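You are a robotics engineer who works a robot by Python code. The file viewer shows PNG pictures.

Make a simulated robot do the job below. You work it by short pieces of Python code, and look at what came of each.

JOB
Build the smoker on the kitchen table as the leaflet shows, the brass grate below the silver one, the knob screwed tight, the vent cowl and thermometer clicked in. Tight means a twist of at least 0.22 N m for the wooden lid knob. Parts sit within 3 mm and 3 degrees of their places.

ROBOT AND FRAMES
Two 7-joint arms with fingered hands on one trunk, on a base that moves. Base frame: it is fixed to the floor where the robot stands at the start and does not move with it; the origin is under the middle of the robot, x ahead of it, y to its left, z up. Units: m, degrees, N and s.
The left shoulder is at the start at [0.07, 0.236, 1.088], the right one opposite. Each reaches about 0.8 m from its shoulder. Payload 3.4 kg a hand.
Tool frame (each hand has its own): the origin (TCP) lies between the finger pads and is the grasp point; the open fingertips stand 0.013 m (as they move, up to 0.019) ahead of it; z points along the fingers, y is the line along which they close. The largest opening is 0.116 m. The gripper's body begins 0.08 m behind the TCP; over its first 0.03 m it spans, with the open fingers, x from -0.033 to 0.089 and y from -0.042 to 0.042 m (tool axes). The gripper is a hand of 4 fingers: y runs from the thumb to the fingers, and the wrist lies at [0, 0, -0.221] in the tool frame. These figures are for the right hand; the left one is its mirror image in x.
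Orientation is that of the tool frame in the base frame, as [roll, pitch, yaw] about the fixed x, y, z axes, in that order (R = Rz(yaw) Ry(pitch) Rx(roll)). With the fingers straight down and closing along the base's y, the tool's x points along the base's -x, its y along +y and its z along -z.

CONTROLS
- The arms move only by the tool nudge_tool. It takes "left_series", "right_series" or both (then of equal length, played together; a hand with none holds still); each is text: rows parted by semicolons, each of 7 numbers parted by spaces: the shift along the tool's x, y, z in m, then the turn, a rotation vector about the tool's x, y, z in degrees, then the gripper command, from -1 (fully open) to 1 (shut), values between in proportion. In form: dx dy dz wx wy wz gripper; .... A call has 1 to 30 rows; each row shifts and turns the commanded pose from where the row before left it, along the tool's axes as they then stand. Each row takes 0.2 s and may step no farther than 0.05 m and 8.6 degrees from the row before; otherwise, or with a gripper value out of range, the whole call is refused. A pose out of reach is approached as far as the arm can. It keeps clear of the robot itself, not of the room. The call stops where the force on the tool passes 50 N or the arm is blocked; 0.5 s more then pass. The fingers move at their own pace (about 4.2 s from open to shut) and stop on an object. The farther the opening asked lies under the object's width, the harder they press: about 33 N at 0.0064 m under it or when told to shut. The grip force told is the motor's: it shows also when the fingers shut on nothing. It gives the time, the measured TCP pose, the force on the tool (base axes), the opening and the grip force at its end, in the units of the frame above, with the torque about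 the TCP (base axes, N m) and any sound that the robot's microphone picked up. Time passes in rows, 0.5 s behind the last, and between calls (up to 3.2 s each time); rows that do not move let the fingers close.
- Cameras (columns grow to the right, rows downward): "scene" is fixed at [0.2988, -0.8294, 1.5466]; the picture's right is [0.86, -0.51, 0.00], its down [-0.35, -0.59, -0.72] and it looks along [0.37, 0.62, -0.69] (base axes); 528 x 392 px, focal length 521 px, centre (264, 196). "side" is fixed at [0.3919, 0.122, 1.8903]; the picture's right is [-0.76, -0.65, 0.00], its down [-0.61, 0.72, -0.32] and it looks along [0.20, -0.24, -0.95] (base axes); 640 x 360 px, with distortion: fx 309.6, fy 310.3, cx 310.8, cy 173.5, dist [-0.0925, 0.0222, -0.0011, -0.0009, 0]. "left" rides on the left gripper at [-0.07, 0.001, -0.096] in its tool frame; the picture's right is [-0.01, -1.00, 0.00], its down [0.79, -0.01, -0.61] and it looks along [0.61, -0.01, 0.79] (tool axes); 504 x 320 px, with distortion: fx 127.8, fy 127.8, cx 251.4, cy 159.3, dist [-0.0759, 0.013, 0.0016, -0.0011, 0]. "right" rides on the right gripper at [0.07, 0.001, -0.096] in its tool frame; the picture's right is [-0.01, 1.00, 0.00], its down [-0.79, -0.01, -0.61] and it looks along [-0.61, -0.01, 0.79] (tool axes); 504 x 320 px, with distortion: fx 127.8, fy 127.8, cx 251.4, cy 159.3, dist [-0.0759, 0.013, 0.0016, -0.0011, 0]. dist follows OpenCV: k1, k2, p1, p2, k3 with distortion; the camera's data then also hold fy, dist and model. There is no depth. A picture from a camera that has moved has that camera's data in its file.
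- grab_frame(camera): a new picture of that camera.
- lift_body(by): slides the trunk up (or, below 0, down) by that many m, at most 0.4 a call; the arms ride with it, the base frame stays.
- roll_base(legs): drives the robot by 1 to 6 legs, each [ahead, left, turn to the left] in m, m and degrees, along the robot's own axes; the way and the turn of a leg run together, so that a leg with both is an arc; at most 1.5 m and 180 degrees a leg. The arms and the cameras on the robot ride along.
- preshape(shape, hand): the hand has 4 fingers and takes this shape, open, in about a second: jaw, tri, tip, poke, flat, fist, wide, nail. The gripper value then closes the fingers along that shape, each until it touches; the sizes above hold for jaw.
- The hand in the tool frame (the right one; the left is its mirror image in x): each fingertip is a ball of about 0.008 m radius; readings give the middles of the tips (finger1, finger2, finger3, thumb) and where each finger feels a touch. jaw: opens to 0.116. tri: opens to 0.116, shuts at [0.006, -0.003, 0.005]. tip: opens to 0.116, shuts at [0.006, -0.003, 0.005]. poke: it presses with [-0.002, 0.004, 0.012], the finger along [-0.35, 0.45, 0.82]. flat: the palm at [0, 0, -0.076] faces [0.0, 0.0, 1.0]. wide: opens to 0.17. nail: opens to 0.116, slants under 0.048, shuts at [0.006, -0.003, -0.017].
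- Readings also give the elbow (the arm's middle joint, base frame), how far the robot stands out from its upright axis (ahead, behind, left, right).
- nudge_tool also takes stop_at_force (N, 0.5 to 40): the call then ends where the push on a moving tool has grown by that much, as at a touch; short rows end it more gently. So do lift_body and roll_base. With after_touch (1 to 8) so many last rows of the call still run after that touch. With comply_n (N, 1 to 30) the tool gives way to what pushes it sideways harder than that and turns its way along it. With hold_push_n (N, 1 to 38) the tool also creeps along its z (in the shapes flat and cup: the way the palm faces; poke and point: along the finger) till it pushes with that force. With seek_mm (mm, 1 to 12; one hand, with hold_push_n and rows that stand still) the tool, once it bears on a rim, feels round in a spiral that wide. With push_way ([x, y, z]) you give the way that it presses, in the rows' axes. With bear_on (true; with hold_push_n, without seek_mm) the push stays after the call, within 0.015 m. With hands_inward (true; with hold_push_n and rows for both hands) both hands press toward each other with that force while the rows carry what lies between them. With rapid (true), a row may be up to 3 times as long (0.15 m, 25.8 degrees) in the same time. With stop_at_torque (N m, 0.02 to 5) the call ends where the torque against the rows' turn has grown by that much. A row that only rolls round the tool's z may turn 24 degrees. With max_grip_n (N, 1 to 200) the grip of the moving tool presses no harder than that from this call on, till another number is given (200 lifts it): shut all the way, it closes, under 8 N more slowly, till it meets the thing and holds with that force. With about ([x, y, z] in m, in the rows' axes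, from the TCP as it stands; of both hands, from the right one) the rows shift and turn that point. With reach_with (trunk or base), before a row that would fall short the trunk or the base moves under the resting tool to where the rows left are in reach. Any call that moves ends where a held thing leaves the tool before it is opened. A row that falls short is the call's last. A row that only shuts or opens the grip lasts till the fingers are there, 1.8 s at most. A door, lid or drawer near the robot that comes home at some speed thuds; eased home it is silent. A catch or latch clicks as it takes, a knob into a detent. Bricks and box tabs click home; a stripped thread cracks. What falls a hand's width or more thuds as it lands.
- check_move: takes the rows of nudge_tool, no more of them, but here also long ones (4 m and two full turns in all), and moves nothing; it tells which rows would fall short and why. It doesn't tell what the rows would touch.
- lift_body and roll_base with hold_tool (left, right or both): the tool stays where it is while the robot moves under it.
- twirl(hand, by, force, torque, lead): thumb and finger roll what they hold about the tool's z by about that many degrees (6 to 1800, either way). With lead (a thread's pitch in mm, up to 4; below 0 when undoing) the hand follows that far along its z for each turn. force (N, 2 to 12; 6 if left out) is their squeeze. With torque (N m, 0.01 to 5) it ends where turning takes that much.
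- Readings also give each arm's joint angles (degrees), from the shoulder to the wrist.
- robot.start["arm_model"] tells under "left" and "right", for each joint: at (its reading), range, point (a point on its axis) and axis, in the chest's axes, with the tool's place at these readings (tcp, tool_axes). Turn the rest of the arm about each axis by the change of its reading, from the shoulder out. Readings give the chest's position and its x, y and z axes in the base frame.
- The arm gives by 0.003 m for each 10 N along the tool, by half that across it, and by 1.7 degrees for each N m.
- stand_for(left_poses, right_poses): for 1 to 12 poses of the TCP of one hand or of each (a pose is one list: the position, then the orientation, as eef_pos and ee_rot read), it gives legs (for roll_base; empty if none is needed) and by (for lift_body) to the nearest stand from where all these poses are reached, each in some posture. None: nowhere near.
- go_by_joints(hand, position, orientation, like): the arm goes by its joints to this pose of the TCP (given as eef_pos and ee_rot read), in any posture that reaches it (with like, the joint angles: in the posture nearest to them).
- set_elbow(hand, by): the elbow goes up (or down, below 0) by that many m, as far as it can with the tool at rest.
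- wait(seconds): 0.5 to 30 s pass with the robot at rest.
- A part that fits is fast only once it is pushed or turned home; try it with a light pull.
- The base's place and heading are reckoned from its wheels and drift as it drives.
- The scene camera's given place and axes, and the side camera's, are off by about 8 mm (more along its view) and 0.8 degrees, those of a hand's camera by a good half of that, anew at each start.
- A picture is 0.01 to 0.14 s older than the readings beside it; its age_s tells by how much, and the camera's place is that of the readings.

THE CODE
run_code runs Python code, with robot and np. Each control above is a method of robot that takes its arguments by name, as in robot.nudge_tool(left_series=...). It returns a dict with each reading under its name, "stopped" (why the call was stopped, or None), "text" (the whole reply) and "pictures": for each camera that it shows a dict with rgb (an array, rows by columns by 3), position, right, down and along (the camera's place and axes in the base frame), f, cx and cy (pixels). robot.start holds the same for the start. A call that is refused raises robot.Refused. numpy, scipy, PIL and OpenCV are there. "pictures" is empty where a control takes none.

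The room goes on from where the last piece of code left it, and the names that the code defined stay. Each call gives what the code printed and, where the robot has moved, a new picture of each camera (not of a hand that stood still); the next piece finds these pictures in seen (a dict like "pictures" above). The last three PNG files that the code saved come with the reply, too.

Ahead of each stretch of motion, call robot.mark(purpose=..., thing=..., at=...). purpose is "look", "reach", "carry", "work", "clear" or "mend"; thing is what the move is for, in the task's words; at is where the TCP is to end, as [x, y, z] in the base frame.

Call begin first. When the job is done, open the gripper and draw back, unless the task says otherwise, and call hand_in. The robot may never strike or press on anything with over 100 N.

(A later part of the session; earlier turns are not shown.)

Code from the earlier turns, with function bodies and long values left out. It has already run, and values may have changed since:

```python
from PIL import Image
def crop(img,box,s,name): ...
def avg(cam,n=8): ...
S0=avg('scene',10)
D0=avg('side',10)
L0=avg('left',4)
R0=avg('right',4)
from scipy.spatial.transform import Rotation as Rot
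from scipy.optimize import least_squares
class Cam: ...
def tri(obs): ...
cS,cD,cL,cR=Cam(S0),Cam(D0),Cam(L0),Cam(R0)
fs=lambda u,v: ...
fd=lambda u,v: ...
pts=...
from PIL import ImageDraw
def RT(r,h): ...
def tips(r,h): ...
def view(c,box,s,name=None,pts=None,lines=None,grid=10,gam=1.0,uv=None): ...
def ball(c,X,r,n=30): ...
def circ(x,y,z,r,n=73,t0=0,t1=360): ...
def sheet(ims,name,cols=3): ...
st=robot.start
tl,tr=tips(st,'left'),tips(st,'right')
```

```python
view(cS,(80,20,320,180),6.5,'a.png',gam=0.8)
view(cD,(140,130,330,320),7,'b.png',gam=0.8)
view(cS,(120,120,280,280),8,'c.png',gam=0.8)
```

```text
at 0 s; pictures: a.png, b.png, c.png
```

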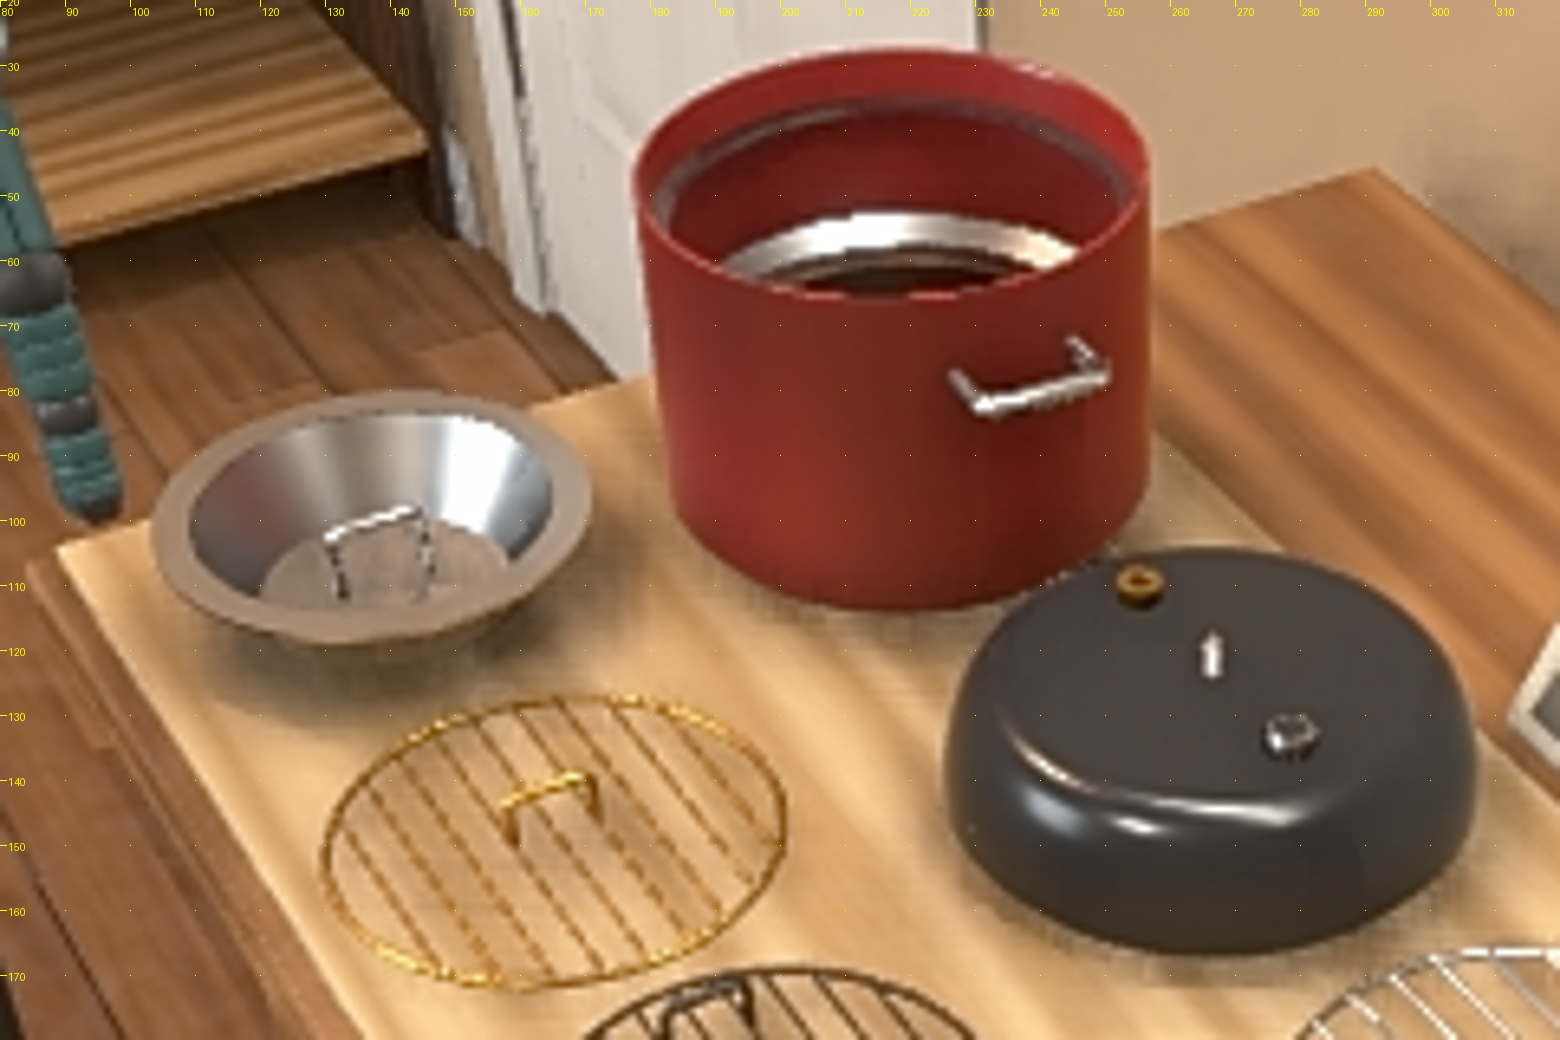

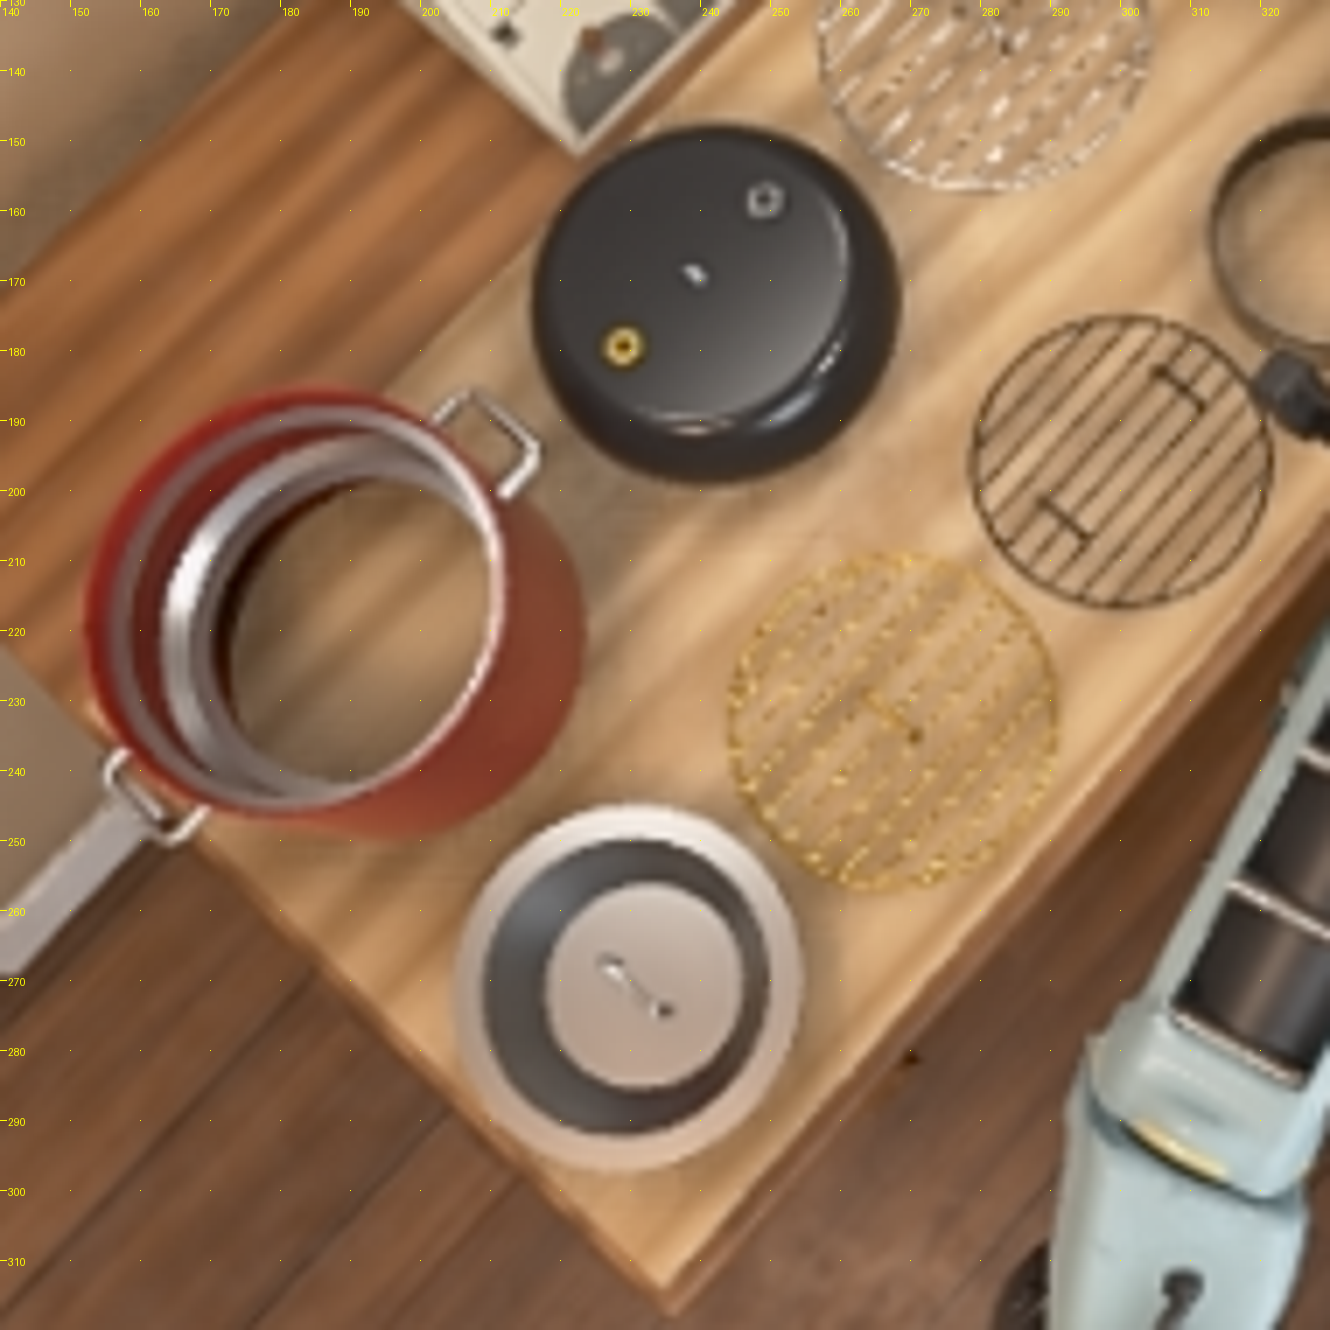

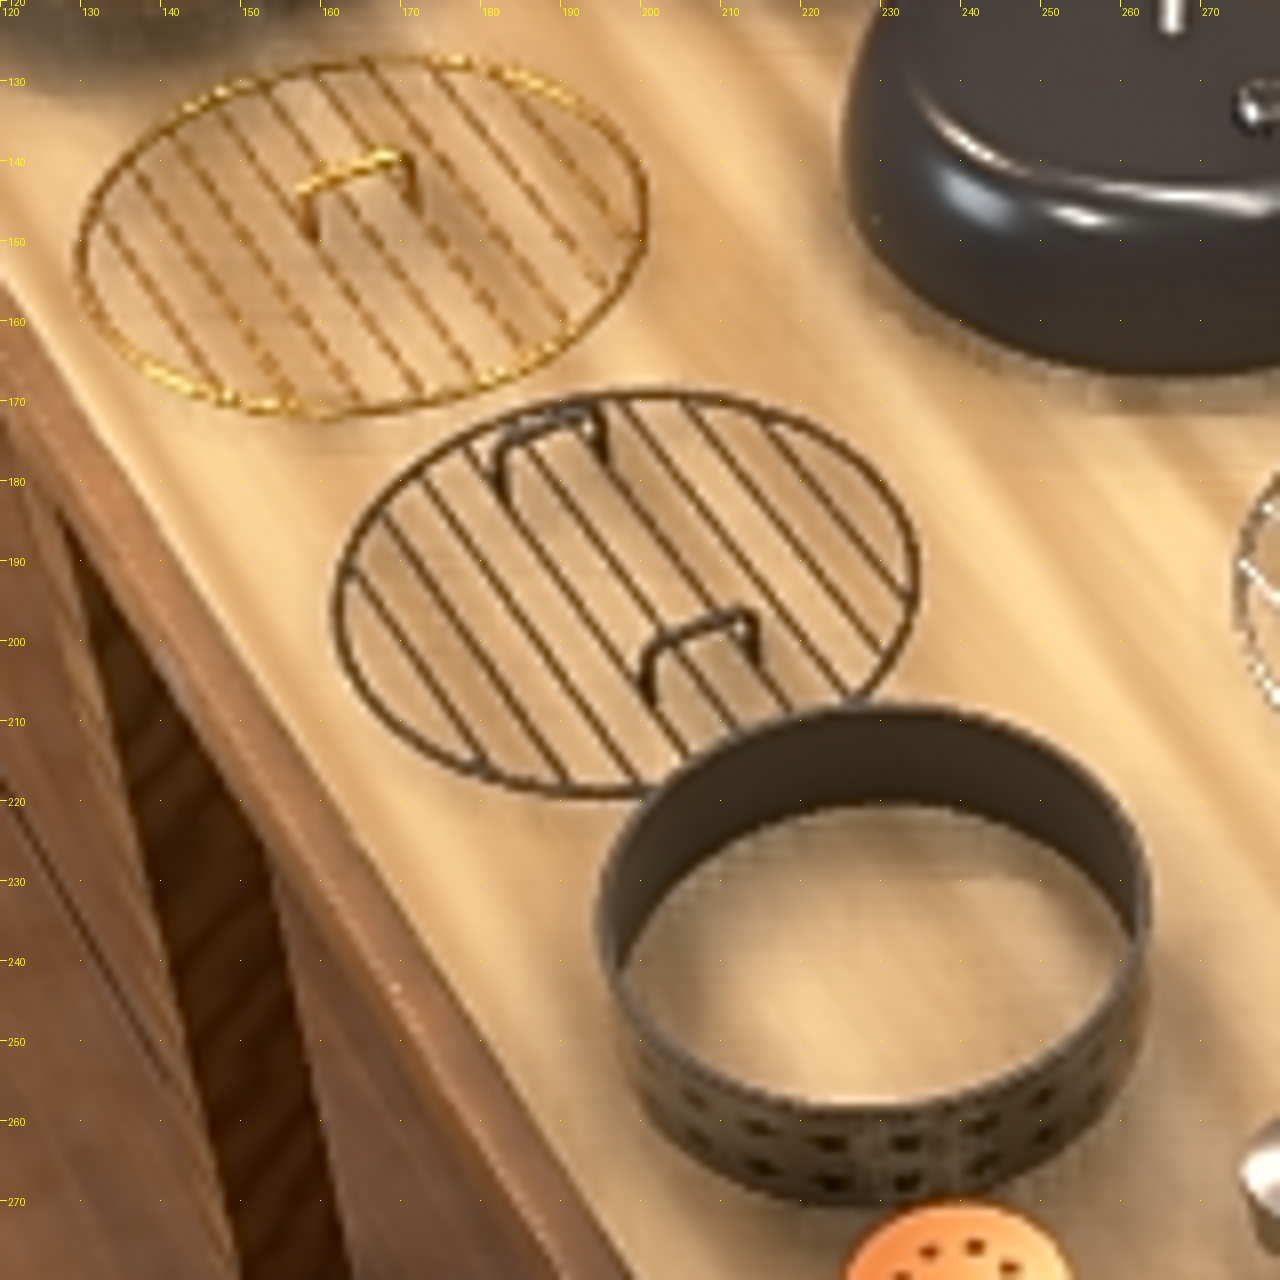

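```python
A=lambda u,v:(205+u/7,185+v/7); B=lambda u,v:(275+u/10,55+v/10); C=lambda u,v:(290+u/8,240+v/8)
E=lambda u,v:(80+u/6.5,20+v/6.5); F=lambda u,v:(140+u/7,130+v/7); G=lambda u,v:(120+u/8,120+v/8)
Lf=lambda u,v:(u/3,v/3); Rf=lambda u,v:(120+u/4.5,130+v/4.5)
OB={'b_nr':dict(S=A(153,962),D=B(980,962),L=Lf(1100,185),R=Rf(590,103)),
'b_fr':dict(S=A(1444,303),D=B(152,347)),
'b_nl':dict(S=E(55,549),D=F(664,1288),L=Lf(304,182),R=Rf(1385,104)),
'can':dict(S=A(244,678),D=B(826,927),L=Lf(1117,104),R=Rf(636,172)),
'knob':dict(S=A(804,410),D=B(471,657)),
'washer':dict(S=A(1016,365),D=B(326,577),R=Rf(624,320)),
'thermo':dict(S=A(1256,161),D=B(171,411)),
'bs':dict(S=E(1139,579),D=F(622,346)),'vs':dict(S=E(1291,729),D=F(764,199)),
'foot1':dict(S=C(168,1013),D=B(1018,606),R=Rf(442,177),L=Lf(1325,62)),
'foot2':dict(D=B(601,535),R=Rf(541,274)),
't_fl':dict(S=E(1374,167),D=fd(22,686)),'t_nl':dict(S=E(26,566),D=F(672,1316),L=Lf(313,197),R=Rf(1399,86)),
't_nr':dict(D=fd(1167,245),R=Rf(25,95)),
'l_br':dict(S=fs(1128,736),D=B(191,266)),'l_bl':dict(S=E(1508,717),D=F(579,158)),'l_tl':dict(S=fs(942,24),D=fd(210,331)),
'h1':dict(S=G(503,503),L=Lf(721,41)),'h2':dict(S=G(650,705),L=Lf(840,42)),
'red':dict(D=fd(843,1072),L=(140+539/6,110+47/6)),'led':dict(D=fd(949,937),L=(140+731/6,110+48/6)),
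}
FT=[('S',tl[2],(69.7,102.5)),('S',tl[3],(93.3,95.5)),('S',tl[0],(69,57)),('S',tr[0],(59,310.8)),('S',tr[1],(92.5,296.2)),
('D',tr[1],(432.8,168.7)),('D',tr[0],(443.6,177.3)),
('L',tl[0],(174,134.8)),('L',tl[1],(186.3,166)),('L',tl[3],(323,135)),('L',tl[2],(311,166.3)),
('R',tr[3],(174,138)),('R',tr[2],(186.2,169)),('R',tr[0],(321,137)),('R',tr[1],(309.5,168.5))]
CM=dict(S=cS,D=cD,L=cL,R=cR)
for k,X,uv in FT: print(k,CM[k].proj(X),uv)
print(cS.proj(tr))
view(cR,(270,20,360,80),10,'a.png')
```

```text
S [ 73.2025 105.3618] (69.7, 102.5)
S [97.2551 98.252 ] (93.3, 95.5)
S [73.7067 61.2343] (69, 57)
S [ 32.2421 233.5891] (59, 310.8)
S [ 63.5718 222.2683] (92.5, 296.2)
D [428.756  173.3883] (432.8, 168.7)
D [439.9968 181.752 ] (443.6, 177.3)
L [175.9404 133.7274] (174, 134.8)
L [188.1407 167.4594] (186.3, 166)
L [324.7011 136.2083] (323, 135)
L [312.8357 168.1983] (311, 166.3)
R [178.845  136.2942] (174, 138)
R [190.7404 168.6415] (186.2, 169)
R [328.8855 134.6668] (321, 137)
R [315.8972 167.8367] (309.5, 168.5)
[[ 32.2421 233.5891]
 [ 63.5718 222.2683]
 [ 96.1094 296.4552]
 [ 61.4872 310.6183]]
at 0 s; pictures: a.png
```

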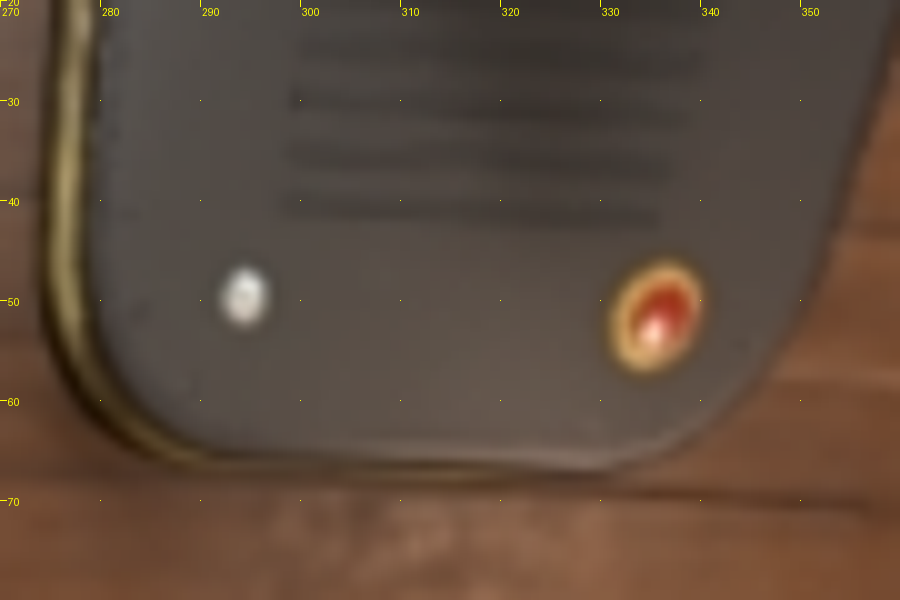

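```python
FT[3]=('S',tr[3],(59,310.8)); FT[4]=('S',tr[2],(92.5,296.2))
OB['red']['R']=(335.6,51.7); OB['led']['R']=(294.5,49.6)
names=list(OB); X0=np.array([tri([(CM[c].set(np.zeros(6)),uv) for c,uv in OB[k].items()])[0] for k in names])
sig={'S':[.005,.005,.008]+[np.radians(.5)]*3,'D':[.005,.005,.008]+[np.radians(.5)]*3,'L':[.003,.003,.004]+[np.radians(.35)]*3,'R':[.003,.003,.004]+[np.radians(.35)]*3}
def res(x,show=False):
    r=[]
    for i,c in enumerate('SDLR'):
        CM[c].set(x[6*i:6*i+6]); r+=list(x[6*i:6*i+6]/sig[c])
    X=dict(zip(names,x[24:].reshape(-1,3)))
    for k in names:
        for c,uv in OB[k].items():
            e=CM[c].proj(X[k])-uv; r+=list(e/0.4)
        if show: print(k,X[k],{c:np.round(CM[c].proj(X[k])-uv,1) for c,uv in OB[k].items()})
    for c,Xt,uv in FT:
        e=CM[c].proj(Xt)-uv; r+=list(e/(1.0 if c in 'LR' else 0.7))
        if show: print(c,e)
    r+=[(X['b_nr'][2]-X['b_fr'][2])/.0003,(X['b_nr'][2]-X['b_nl'][2])/.0003,(X['t_nl'][2]-X['t_fl'][2])/.001,(X['t_nl'][2]-X['t_nr'][2])/.001]
    r+=[np.dot(X['b_fr']-X['b_nr'],X['b_nl']-X['b_nr'])/.0002]
    return np.array(r)
so=least_squares(res,np.r_[np.zeros(24),X0.ravel()],loss='soft_l1',x_scale=0.003)
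res(so.x,True); CAL={c:so.x[6*i:6*i+6].copy() for i,c in enumerate('SDLR')}
for c in CAL: print(c,CAL[c][:3]*1000,np.degrees(CAL[c][3:]))
XP=dict(zip(names,so.x[24:].reshape(-1,3)))
```

```text
b_nr [ 0.5021 -0.371   0.7588] {'S': array([-0.2,  0.1]), 'D': array([-0.3,  0.4]), 'L': array([ 0.2, -0.1]), 'R': array([-0.2,  0.2])}
b_fr [ 0.9292 -0.3704  0.7588] {'S': array([0.1, 0.1]), 'D': array([-0.1,  0.2])}
b_nl [0.501  0.3951 0.7588] {'S': array([0.1, 0.1]), 'D': array([ 0. , -0.1]), 'L': array([ 0. , -0.1]), 'R': array([ 0.6, -0.1])}
can [ 0.5523 -0.3304  0.7934] {'S': array([0.1, 0.1]), 'D': array([-0.3,  0. ]), 'L': array([0. , 0.4]), 'R': array([0.1, 0.7])}
knob [ 0.7251 -0.3311  0.7944] {'S': array([ 0., -0.]), 'D': array([0., 0.])}
washer [ 0.8004 -0.3319  0.7692] {'S': array([-0. ,  0.1]), 'D': array([-0., -0.]), 'R': array([0.1, 0.1])}
thermo [ 0.8799 -0.3316  0.81  ] {'S': array([-0.,  0.]), 'D': array([-0., -0.])}
bs [0.8211 0.0731 0.8239] {'S': array([ 0.1, -0. ]), 'D': array([0.1, 0.1])}
vs [ 0.8212 -0.0314  0.8235] {'S': array([ 0., -0.]), 'D': array([0. , 0.1])}
foot1 [ 0.5823 -0.5119  0.7545] {'S': array([-0. , -0.1]), 'D': array([ 0.5, -0.2]), 'R': array([-0.2, -1. ]), 'L': array([-0.1, -0.2])}
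foot2 [ 0.733  -0.4255  0.7542] {'D': array([ 0. , -0.1]), 'R': array([ 0.1, -0.1])}
t_fl [1.1445 0.4042 0.7478] {'S': array([-0.2, -0.1]), 'D': array([ 0. , -0.3])}
t_nl [0.4893 0.4057 0.7482] {'S': array([-0.1,  0.1]), 'D': array([-0. ,  0.4]), 'L': array([-0.1,  0. ]), 'R': array([-0.7,  0.3])}
t_nr [ 0.4929 -0.8897  0.7481] {'D': array([0.1, 0.1]), 'R': array([0. , 0.1])}
l_br [ 0.9465 -0.4138  0.7553] {'S': array([-0.1,  0.1]), 'D': array([-0.1, -0.3])}
l_bl [0.9466 0.008  0.7542] {'S': array([-0.,  0.]), 'D': array([-0., -0.])}
l_tl [1.0947 0.0059 1.0154] {'S': array([ 0.2, -0.1]), 'D': array([0.1, 0.4])}
h1 [ 0.5852 -0.0113  0.7621] {'S': array([-0.1,  0. ]), 'L': array([ 0. , -0.1])}
h2 [ 0.5848 -0.1056  0.7658] {'S': array([ 0.2, -0.1]), 'L': array([-0. ,  0.2])}
red [0.1413 0.1225 0.2477] {'D': array([ 0., -0.]), 'L': array([-0., -0.]), 'R': array([ 0., -0.])}
led [ 0.1397 -0.1203  0.2464] {'D': array([-0.3, -0.1]), 'L': array([0.1, 0.1]), 'R': array([ 0. , -0.2])}
S [-0.6194  0.0782]
S [ 0.0476 -0.1151]
S [0.3482 0.7123]
S [-0.6827 -0.3864]
S [ 0.6476 -0.1697]
D [-0.1485 -0.3191]
D [ 0.5541 -0.3755]
L [-0.0657 -1.9317]
L [0.2755 0.585 ]
L [-0.2567 -0.0649]
L [0.1686 0.7168]
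R [ 0.13  -0.202]
R [0.3165 0.2242]
R [ 0.0577 -0.8167]
R [-0.088   0.0333]
S [-2.1078 -4.5621  2.741 ] [-0.5566  0.4368  0.0031]
D [ 0.7241  5.8547 18.4615] [-0.5343 -0.2767  0.0239]
L [ 1.6547  0.2903 -0.0902] [-0.3436  0.0497  0.1432]
R [ 5.3853 -1.1703 -2.5174] [-0.1288  0.1848 -0.0402]
at 0 s; pictures: none, as the robot has not moved
```

```python
from scipy.ndimage import map_coordinates, gaussian_filter1d
def samp(c,uv):
    im=np.asarray(c.rgb,float)
    return np.stack([map_coordinates(im[...,k],[uv[...,1]-.5,uv[...,0]-.5],order=1,mode='nearest') for k in range(3)],-1)
def edges(c,P,w=2.0,mode='edge',thr=3,gam=1.0):
    uv=c.proj(P); t=np.gradient(uv,axis=0); t/=np.linalg.norm(t,axis=1,keepdims=True); n=np.stack([t[:,1],-t[:,0]],1)
    s=np.arange(-w-2,w+2.01,0.1); Q=uv[:,None]+n[:,None]*s[None,:,None]
    v=255*(samp(c,Q).clip(0,255)/255)**gam
    if mode=='edge': g=np.linalg.norm(gaussian_filter1d(v,5,axis=1,order=1),axis=-1)*10
    elif mode=='dark': g=gaussian_filter1d(v.mean(-1),7,axis=1,order=2)*100
    elif mode=='bright': g=-gaussian_filter1d(v.mean(-1),7,axis=1,order=2)*100
    elif mode=='blue': g=gaussian_filter1d(v[...,2],7,axis=1,order=2)*100
    elif mode=='grey': g=gaussian_filter1d(v[...,0]-v[...,2],7,axis=1,order=2)*100
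    g=g[:,20:-20]; s=s[20:-20]; i=g.argmax(1); H,W=c.rgb.shape[:2]
    ok=(g.max(1)>thr)&(i>0)&(i<len(s)-1)&(uv[:,0]>2)&(uv[:,0]<W-2)&(uv[:,1]>2)&(uv[:,1]<H-2)
    return uv+n*s[i][:,None],n,ok
def fitc(q,specs,free=(0,1,2,3),ws=(3,2,1.5),n=60,verbose=True,name=''):
    # specs: (cam,t0,t1,mode)
    q=np.array(q,float); free=list(free)
    for w in ws:
        D=[edges(c,circ(*q,n,t0,t1),w,m) for c,t0,t1,m in specs]
        def f(x):
            qq=q.copy(); qq[free]=x
            return np.concatenate([((c.proj(circ(*qq,n,t0,t1))-e)*nn).sum(1)[ok] for (c,t0,t1,m),(e,nn,ok) in zip(specs,D)])
        o=least_squares(f,q[free],loss='cauchy',f_scale=0.3,x_scale=.001); q[free]=o.x
    if verbose: print(name,q,'n',len(o.fun),'mad',np.round(np.median(abs(o.fun)),2))
    return q
Z=0.7588
def init(uvS,uvD): return tri([(cS,uvS),(cD,uvD)])[0]
Q={}
p=init(C(645,495),B(870,300)); print(p)
Q['bowl']=fitc([*p,.1],[(cS,-50,150,'edge'),(cD,-160,20,'edge')],name='bowl rim out')
p=cS.onz(G(626,594),Z+.002); Q['cg']=fitc([*p,.077],[(cS,0,360,'dark'),(cD,0,360,'dark'),(cL,100,260,'dark')],name='cg')
p=cS.onz(G(363,236),Z+.002); Q['bg']=fitc([*p,.087],[(cS,0,360,'blue'),(cD,0,360,'blue'),(cL,110,250,'blue')],name='bg')
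p=cS.onz(fs(760,592),Z+.002); Q['sg']=fitc([*p,.093],[(cS,0,360,'grey'),(cD,0,360,'grey')],name='sg')
p=init(G(874,903),B(555,1075)); Q['ring']=fitc([*p,.066],[(cS,-20,160,'edge'),(cD,-140,20,'edge')],name='ring top out')
Q['ringi']=fitc([*Q['ring'][:3],.061],[(cS,180,330,'edge'),(cD,50,190,'edge')],free=[3],name='ring top in')
Q['ringb']=fitc([*Q['ring'][:2],Z,.065],[(cS,180,330,'edge'),(cD,50,190,'edge')],name='ring bot out')
p=init(E(372,515),F(630,986)); Q['pan']=fitc([*p,.083],[(cS,0,360,'edge'),(cD,0,360,'edge')],name='pan')
Q['pani']=fitc([*Q['pan'][:3],.068],[(cS,0,360,'edge'),(cD,0,360,'edge')],name='pan in')
p=init(E(893,170),F(298,602)); Q['body']=fitc([*p,.103],[(cS,-20,150,'edge'),(cD,-50,80,'edge')],name='body top')
Q['bodyb']=fitc([*Q['body'][:2],Z,.103],[(cS,160,270,'edge'),(cD,130,260,'edge')],name='body bot')
Q['lid']=fitc([.821,.021,Z,.103],[(cS,160,320,'edge'),(cD,110,230,'edge')],name='lid bot')
Q['can']=fitc([*XP['can'],.026],[(cS,0,360,'edge'),(cD,-160,20,'edge')],ws=(1.5,1),name='can')
Q['washer']=fitc([*XP['washer'],.022],[(cS,-40,140,'edge'),(cD,0,360,'edge')],ws=(1.5,1),name='washer')
Q['thermo']=fitc([*XP['thermo'],.017],[(cS,0,360,'edge'),(cD,0,360,'edge')],ws=(1.5,1),name='thermo')
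Q['knob']=fitc([*XP['knob'],.017],[(cS,-40,140,'edge'),(cD,-140,40,'edge')],ws=(1.5,1),name='knob')
p=init(A(556,568),B(626,800)); Q['cowl']=fitc([*p,.017],[(cS,-40,140,'edge'),(cD,0,360,'edge')],ws=(1.5,1),name='cowl')
LL=[circ(*q) for q in Q.values()]
view(cS,(80,10,450,392),3.6,'a.png',lines=LL,grid=0); view(cD,(140,50,400,320),5,'b.png',lines=LL,grid=0)
```

```text
[ 0.6837 -0.5151  0.8664]
bowl rim out [ 0.6843 -0.5121  0.8751  0.0981] n 120 mad 0.19
cg [ 0.6009 -0.0575  0.7617  0.0776] n 175 mad 0.1
bg [0.6017 0.1201 0.7601 0.0824] n 177 mad 0.28
sg [ 0.8206 -0.1918  0.761   0.0913] n 120 mad 0.11
ring top out [ 0.5914 -0.218   0.7935  0.0666] n 116 mad 0.11
ring top in [ 0.5914 -0.218   0.7935  0.0634] n 109 mad 0.21
ring bot out [ 0.5909 -0.219   0.7599  0.0666] n 115 mad 0.14
pan [0.606  0.2993 0.7972 0.0852] n 119 mad 0.11
pan in [0.6059 0.2993 0.7977 0.0699] n 119 mad 0.11
body top [0.8212 0.2616 0.9013 0.0987] n 120 mad 0.11
body bot [0.8225 0.2617 0.7634 0.0995] n 120 mad 0.11
lid bot [0.8205 0.0205 0.7651 0.0983] n 120 mad 0.1
can [ 0.5512 -0.3312  0.7948  0.0252] n 120 mad 0.11
washer [ 0.8006 -0.3318  0.77    0.0219] n 120 mad 0.1
thermo [ 0.8803 -0.3318  0.8106  0.0167] n 119 mad 0.2
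knob [ 0.7253 -0.332   0.7932  0.0172] n 107 mad 0.1
cowl [ 0.6463 -0.3315  0.7788  0.017 ] n 111 mad 0.12
at 0 s; pictures: a.png, b.png
```

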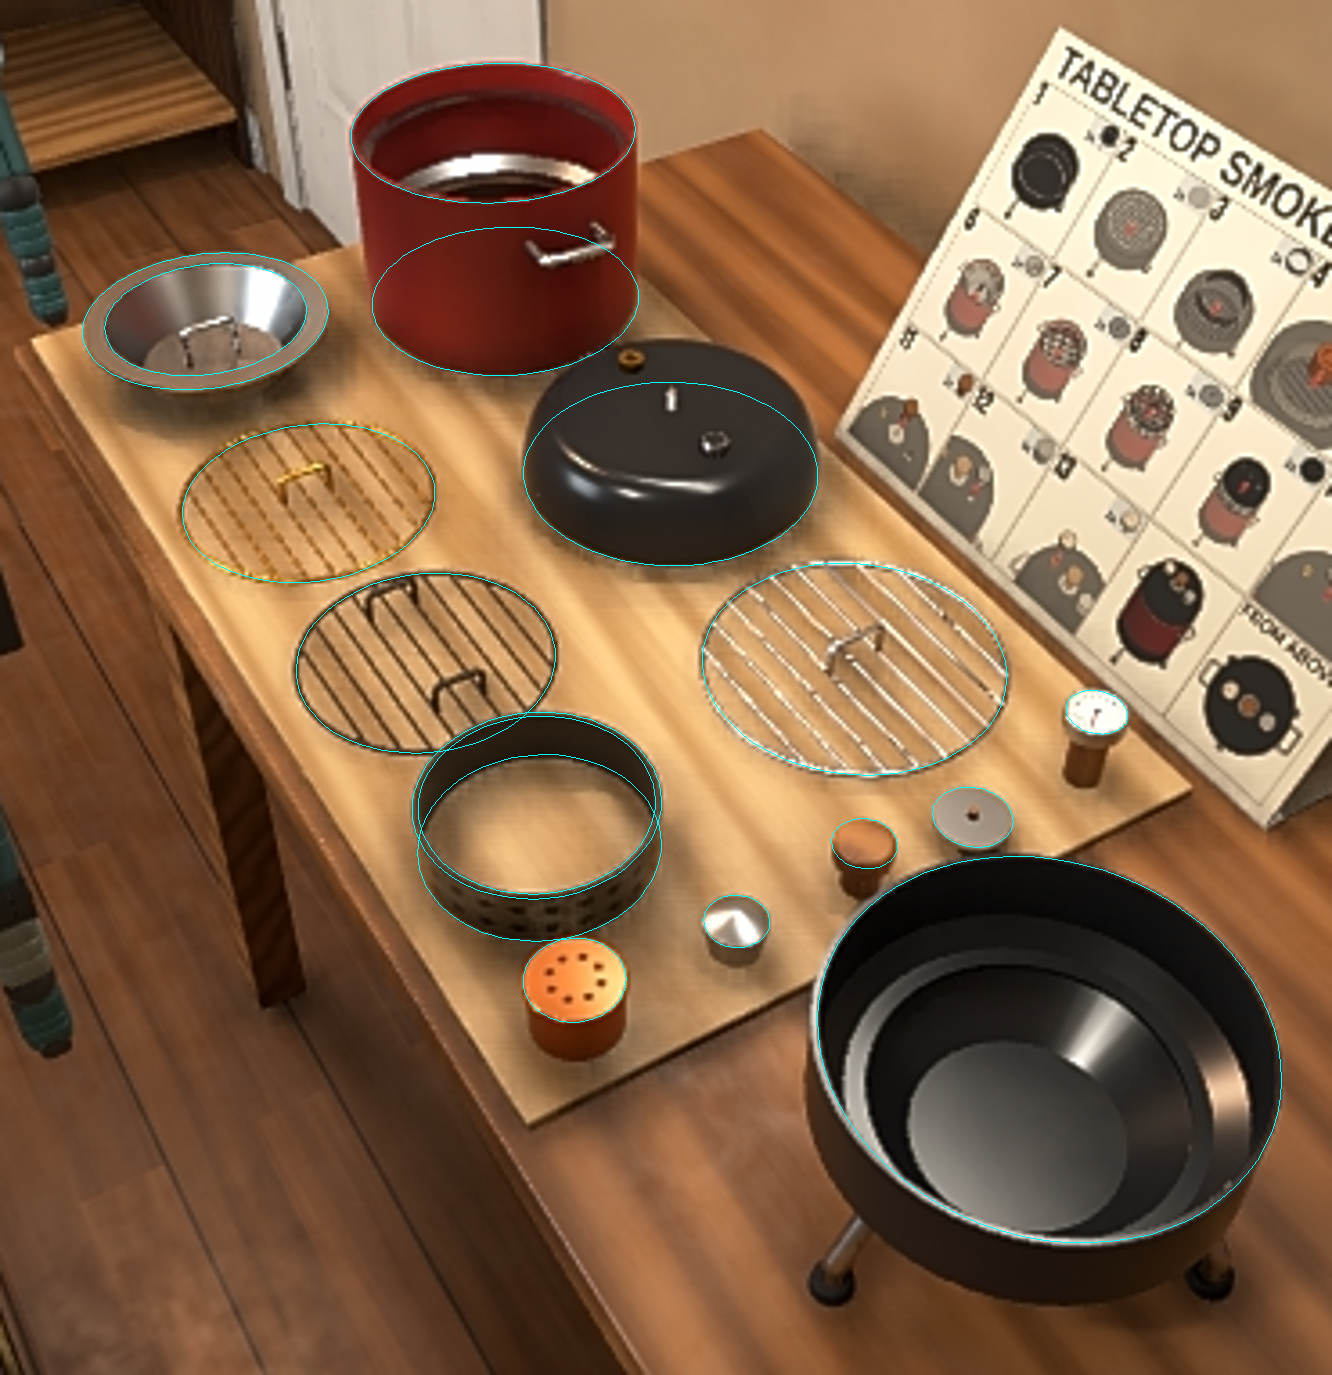

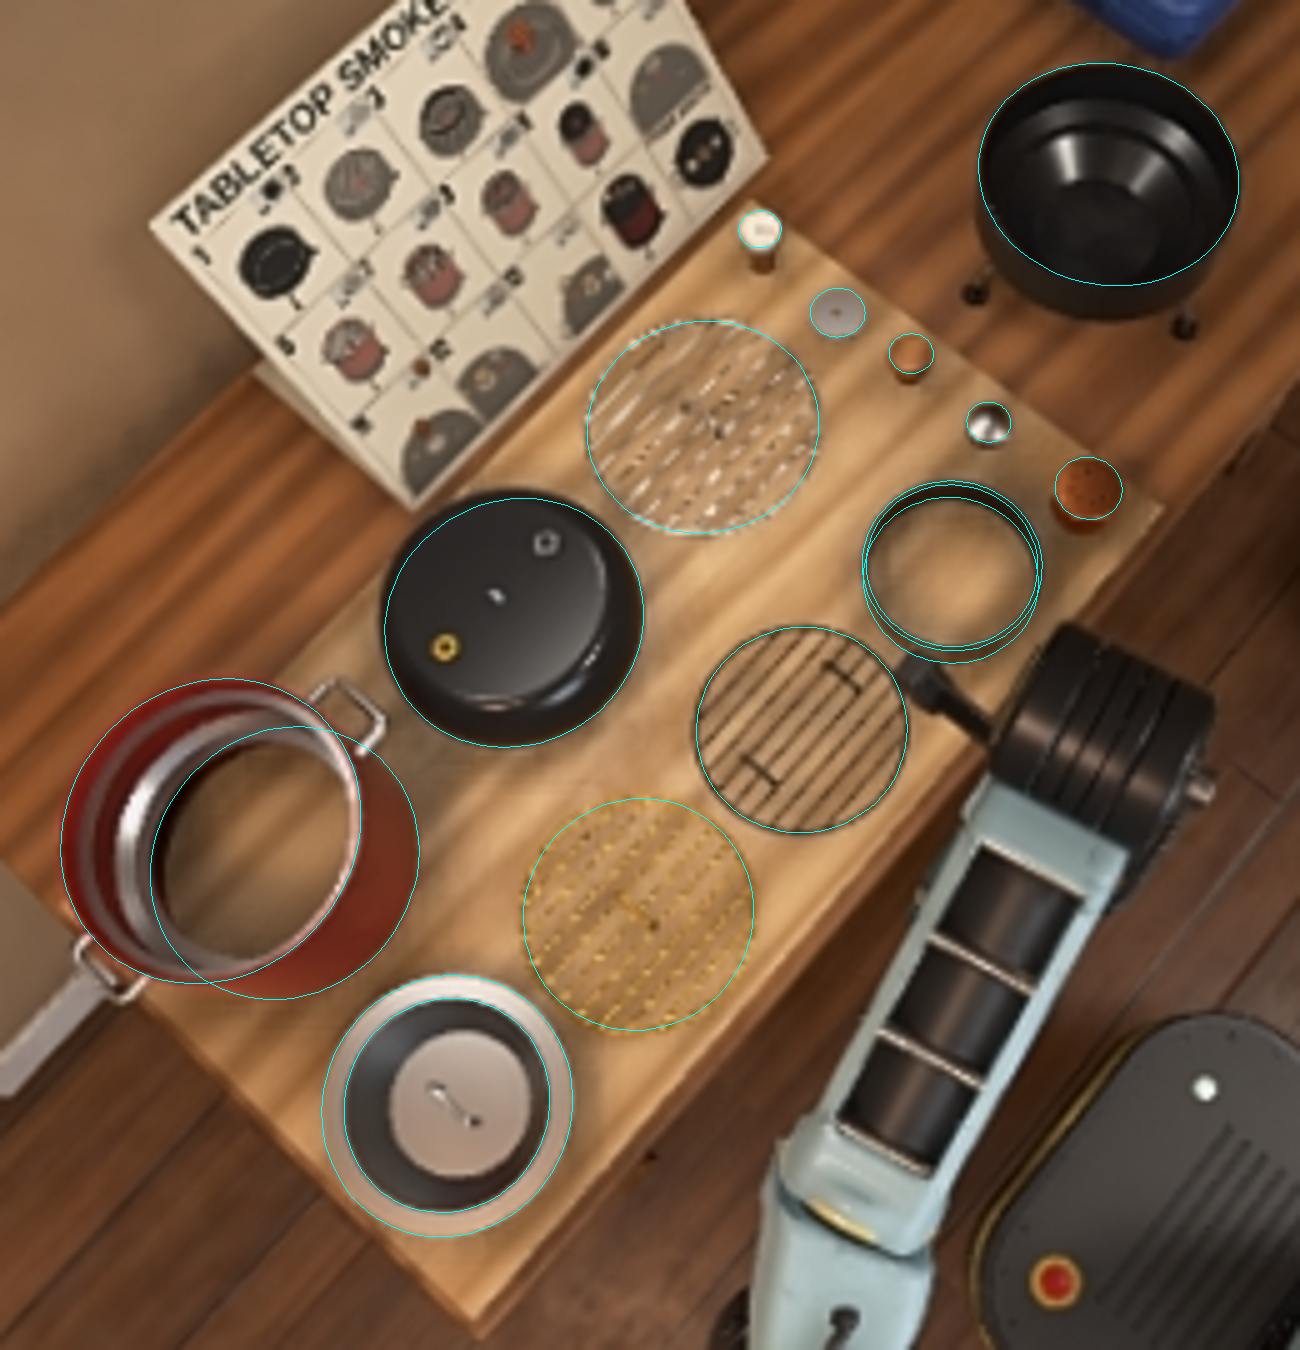

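```python
Q['bowl']=fitc([.683,-.5125,.8735,.1],[(cS,0,360,'edge'),(cD,-160,20,'edge')],ws=(1,.8,.8),name='bowl rim out')
bx,by=Q['bowl'][:2]
def ax2(c,uv1,uv2,cx,cy,z0=.82):
    f=lambda q:[np.hypot(*(c.onz(u,q[0])[:2]-[cx,cy]))-q[1] for u in (uv1,uv2)]
    return least_squares(f,[z0,.08]).x
for nm,a,b in [('wall bot',C(545,191),C(1101,650)),('ledge out',C(545,266),C(1014,660)),('ledge in',C(545,305),C(970,660)),('floor',C(545,471),C(827,700))]:
    z,r=ax2(cS,a,b,bx,by); Q['b_'+nm]=fitc([bx,by,z,r],[(cS,-40,130,'edge')],free=[2,3],ws=(1.2,1),name=nm)
Q['b_outbot']=fitc([bx,by,.825,.1],[(cS,140,290,'edge'),(cD,60,170,'edge')],name='outer bottom')
# body ledges
x,y=Q['body'][:2]
for nm,a,b in [('l1 top',E(905,97),None),('l1 bot',E(905,112),None),('l2 top',E(905,212),None),('l2 mid',E(905,247),None),('l2 in',E(905,268),None)]:
    print(nm,[(r,round(least_squares(lambda z:np.hypot(*(cS.onz(a,z[0])[:2]-[x,y]))-r,[.80]).x[0],4)) for r in (.097,.09,.085,.08,.075)])
for nm,a,b in [('l1 out',E(905,97),F(152,480)),('l1 in',E(905,108),F(170,492)),('l2 top',E(905,212),F(208,510)),('l2 mid',E(905,247),F(232,528)),('l2 in',E(905,265),F(248,540))]:
    f=lambda q:[np.hypot(*(c.onz(u,q[0])[:2]-[x,y]))-q[1] for c,u in ((cS,a),(cD,b))]
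    print(nm,least_squares(f,[.83,.09]).x)
print('body handle',tri([(cS,E(981,406)),(cD,F(536,455))]),tri([(cS,E(1103,376)),(cD,F(470,394))]),tri([(cS,E(955,375)),(cD,F(503,494))]))
for z in (.87,): print(cD.onz(F(108,778),z),cD.onz(F(168,838),z))
print('pan handle',tri([(cS,E(331,537)),(cD,F(655,1010))]),tri([(cS,E(418,511)),(cD,F(603,962))]))
def ony(c,uv,y):
    d=c.ray(uv); return c.p+d*(y-c.p[1])/d[1]
def onx(c,uv,x):
    d=c.ray(uv); return c.p+d*(x-c.p[0])/d[0]
print('pan h',[ony(cS,u,.2993) for u in (E(331,537),E(418,511),E(344,598),E(428,570))])
print('bg h',[ony(cS,u,.1201) for u in (G(304,188),G(404,155),G(313,240),G(413,207))])
print('sg h',[ony(cS,u,-.1918) for u in (A(741,40),A(739,90),A(833,42),fs(783,561))])
for u,v in [(G(503,503),G(495,444)),(G(604,463),G(597,408)),(G(650,705),G(647,650)),(G(755,667),G(750,611))]:
    b=cS.onz(u,.762); print('cg h',b,ony(cS,v,b[1]))
print('stud',[ony(cS,u,.0208) for u in (E(1212,637),E(1212,675))],'bs',[ony(cS,u,.0731) for u in (E(1139,579),E(1140,594))])
print('knob',[ony(cS,u,-.332) for u in (A(804,410),A(803,440),A(796,490))])
print('thermo',[ony(cS,u,-.332) for u in (A(1256,161),A(1252,185),A(1229,280))])
print('cowl',[ony(cS,u,-.3315) for u in (A(556,550),A(556,568),A(553,615))])
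print('washer peg',[ony(cS,u,-.3318) for u in (A(1018,350),A(1016,366))])
LL=[circ(*q) for q in Q.values()]
view(cS,(290,240,450,392),8,'a.png',gam=0.55,lines=LL)
view(cS,(260,190,410,290),10,'b.png',gam=0.7,grid=0)
```

```text
bowl rim out [ 0.6835 -0.511   0.8742  0.0994] n 109 mad 0.1
wall bot [ 0.6835 -0.511   0.8335  0.096 ] n 58 mad 0.09
ledge out [ 0.6835 -0.511   0.8252  0.0821] n 56 mad 0.11
ledge in [ 0.6835 -0.511   0.8264  0.0722] n 48 mad 0.13
floor [ 0.6835 -0.511   0.7939  0.0503] n 58 mad 0.11
outer bottom [ 0.6836 -0.5112  0.8256  0.0998] n 118 mad 0.1
l1 top [(0.097, np.float64(0.8811)), (0.09, np.float64(0.8847)), (0.085, np.float64(0.8873)), (0.08, np.float64(0.8899)), (0.075, np.float64(0.8924))]
l1 bot [(0.097, np.float64(0.8745)), (0.09, np.float64(0.8781)), (0.085, np.float64(0.8807)), (0.08, np.float64(0.8833)), (0.075, np.float64(0.8859))]
l2 top [(0.097, np.float64(0.8291)), (0.09, np.float64(0.8329)), (0.085, np.float64(0.8357)), (0.08, np.float64(0.8385)), (0.075, np.float64(0.8412))]
l2 mid [(0.097, np.float64(0.8127)), (0.09, np.float64(0.8166)), (0.085, np.float64(0.8195)), (0.08, np.float64(0.8223)), (0.075, np.float64(0.8251))]
l2 in [(0.097, np.float64(0.8027)), (0.09, np.float64(0.8067)), (0.085, np.float64(0.8096)), (0.08, np.float64(0.8125)), (0.075, np.float64(0.8153))]
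l1 out [0.8759 0.1072]
l1 in [0.8772 0.0951]
l2 top [0.8278 0.0993]
l2 mid [0.8178 0.0879]
l2 in [0.8147 0.0785]
body handle (array([0.7948, 0.1411, 0.8696]), [array([ 0.4, -0.2]), array([0.2, 0.3])]) (array([0.8447, 0.1407, 0.8659]), [array([-0.2,  0.1]), array([-0.1, -0.1])]) (array([0.7951, 0.1647, 0.8693]), [array([-0.1,  0.1]), array([-0.1, -0.1])])
[0.8403 0.3828 0.87  ] [0.7981 0.3822 0.87  ]
pan handle (array([0.588 , 0.2992, 0.7909]), [array([ 0.1, -0. ]), array([0.1, 0.1])]) (array([0.6236, 0.2998, 0.7902]), [array([-0.1,  0. ]), array([-0. , -0.1])])
pan h [array([0.5877, 0.2993, 0.7908]), array([0.6237, 0.2993, 0.7905]), array([0.5878, 0.2993, 0.762 ]), array([0.6234, 0.2993, 0.7627])]
bg h [array([0.5848, 0.1201, 0.783 ]), array([0.6163, 0.1201, 0.7825]), array([0.5847, 0.1201, 0.7634]), array([0.6167, 0.1201, 0.7627])]
sg h [array([ 0.8023, -0.1918,  0.7804]), array([ 0.8034, -0.1918,  0.7585]), array([ 0.8387, -0.1918,  0.7616]), array([ 0.8387, -0.1918,  0.7786])]
cg h [ 0.5854 -0.0111  0.762 ] [ 0.5855 -0.0111  0.7839]
cg h [ 0.6165 -0.0106  0.762 ] [ 0.6164 -0.0106  0.7826]
cg h [ 0.5858 -0.1021  0.762 ] [ 0.5866 -0.1021  0.782 ]
cg h [ 0.6159 -0.1037  0.762 ] [ 0.6159 -0.1037  0.7828]
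stud [array([0.8204, 0.0208, 0.8305]), array([0.8206, 0.0208, 0.8137])] bs [array([0.8208, 0.0731, 0.8239]), array([0.8212, 0.0731, 0.8171])]
knob [array([ 0.7243, -0.332 ,  0.7959]), array([ 0.7252, -0.332 ,  0.7827]), array([ 0.725 , -0.332 ,  0.7615])]
thermo [array([ 0.8795, -0.332 ,  0.8106]), array([ 0.8802, -0.332 ,  0.8004]), array([ 0.8801, -0.332 ,  0.7604])]
cowl [array([ 0.6455, -0.3315,  0.7861]), array([ 0.6458, -0.3315,  0.7783]), array([ 0.6456, -0.3315,  0.758 ])]
washer peg [array([ 0.8002, -0.3318,  0.7759]), array([ 0.8005, -0.3318,  0.7688])]
at 0 s; pictures: a.png, b.png
```

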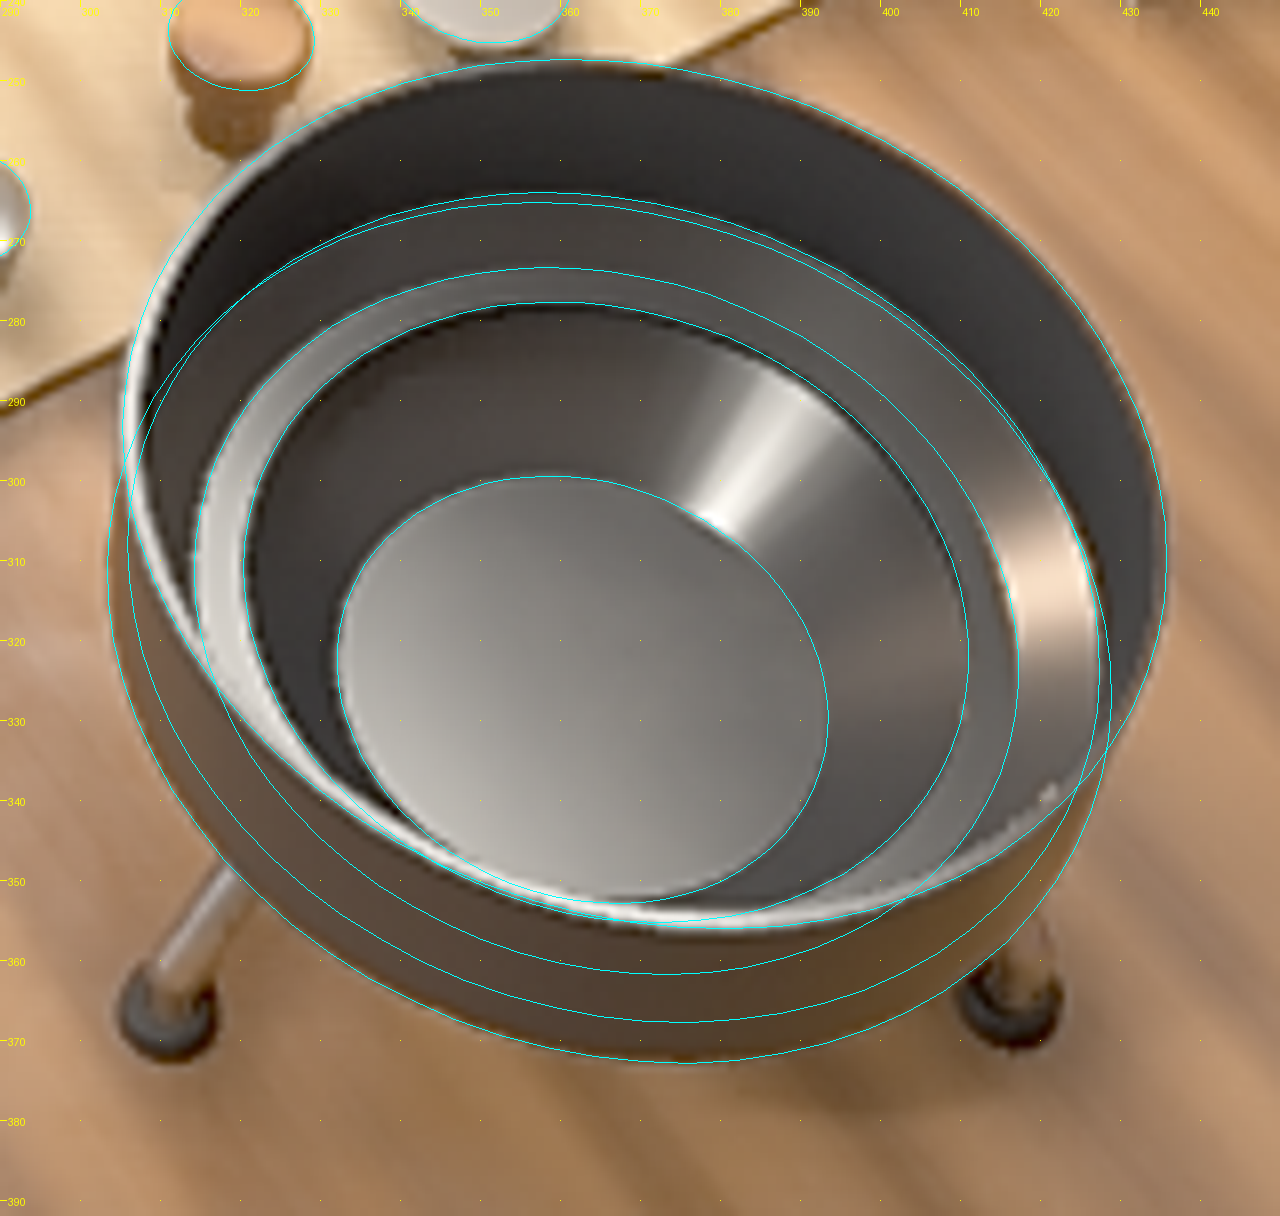

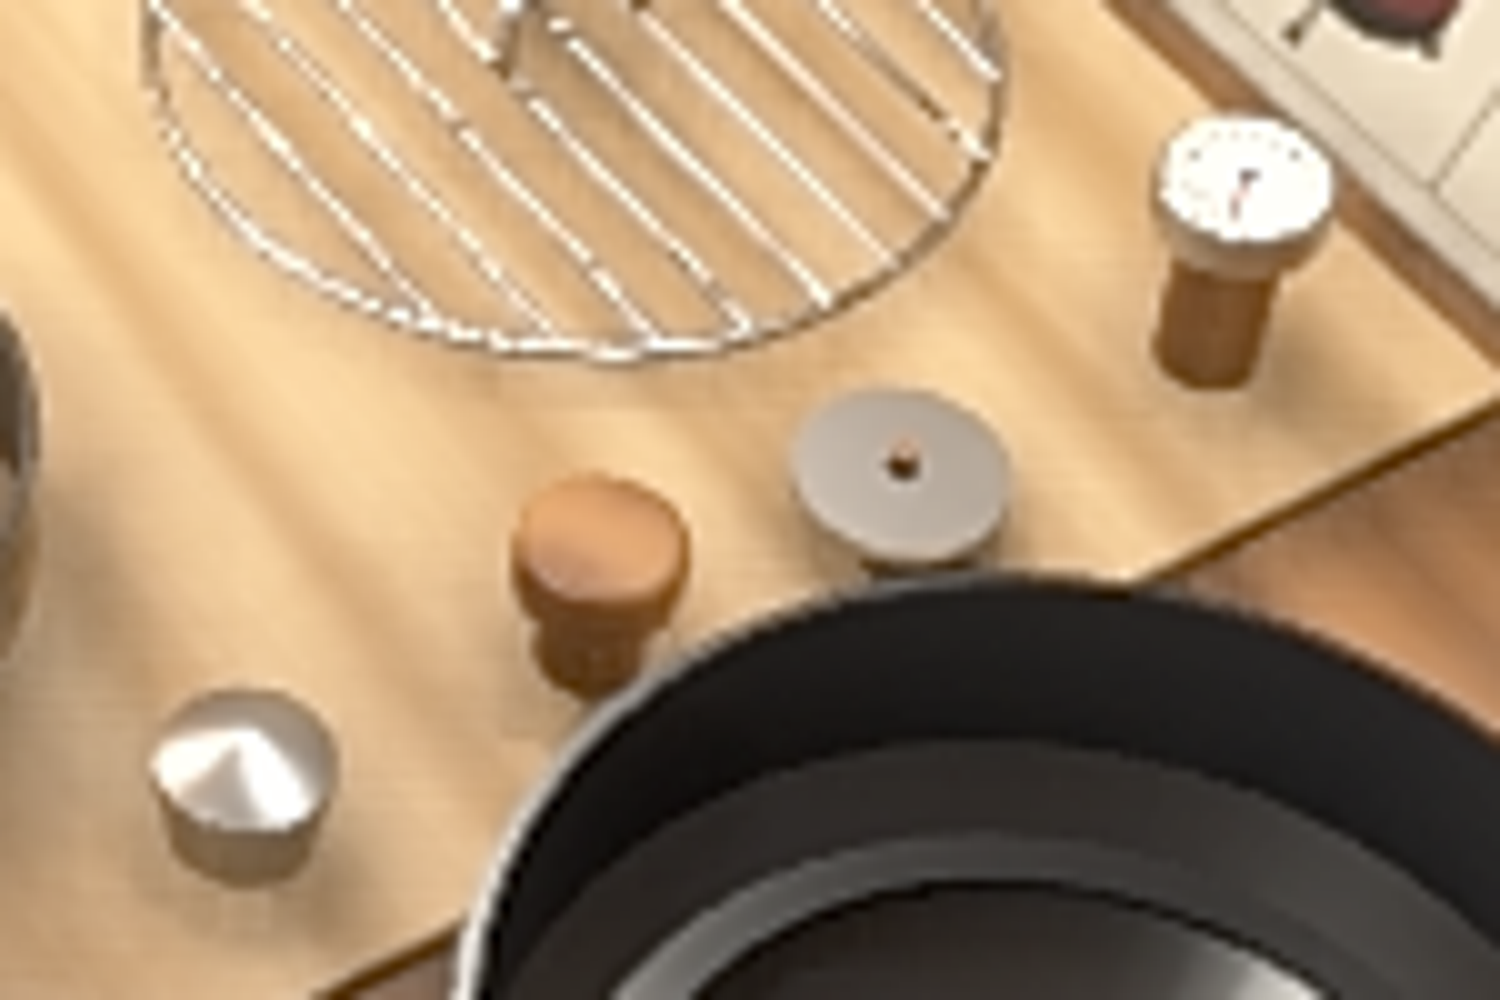

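```python
view(cD,(320,90,640,360),4,'a.png',gam=0.7,grid=20)
view(cR,(0,0,504,320),3,'b.png',gam=0.7,grid=20)
view(cL,(0,0,504,320),3,'c.png',gam=0.7,grid=20)
```

```text
at 0 s; pictures: a.png, b.png, c.png
```

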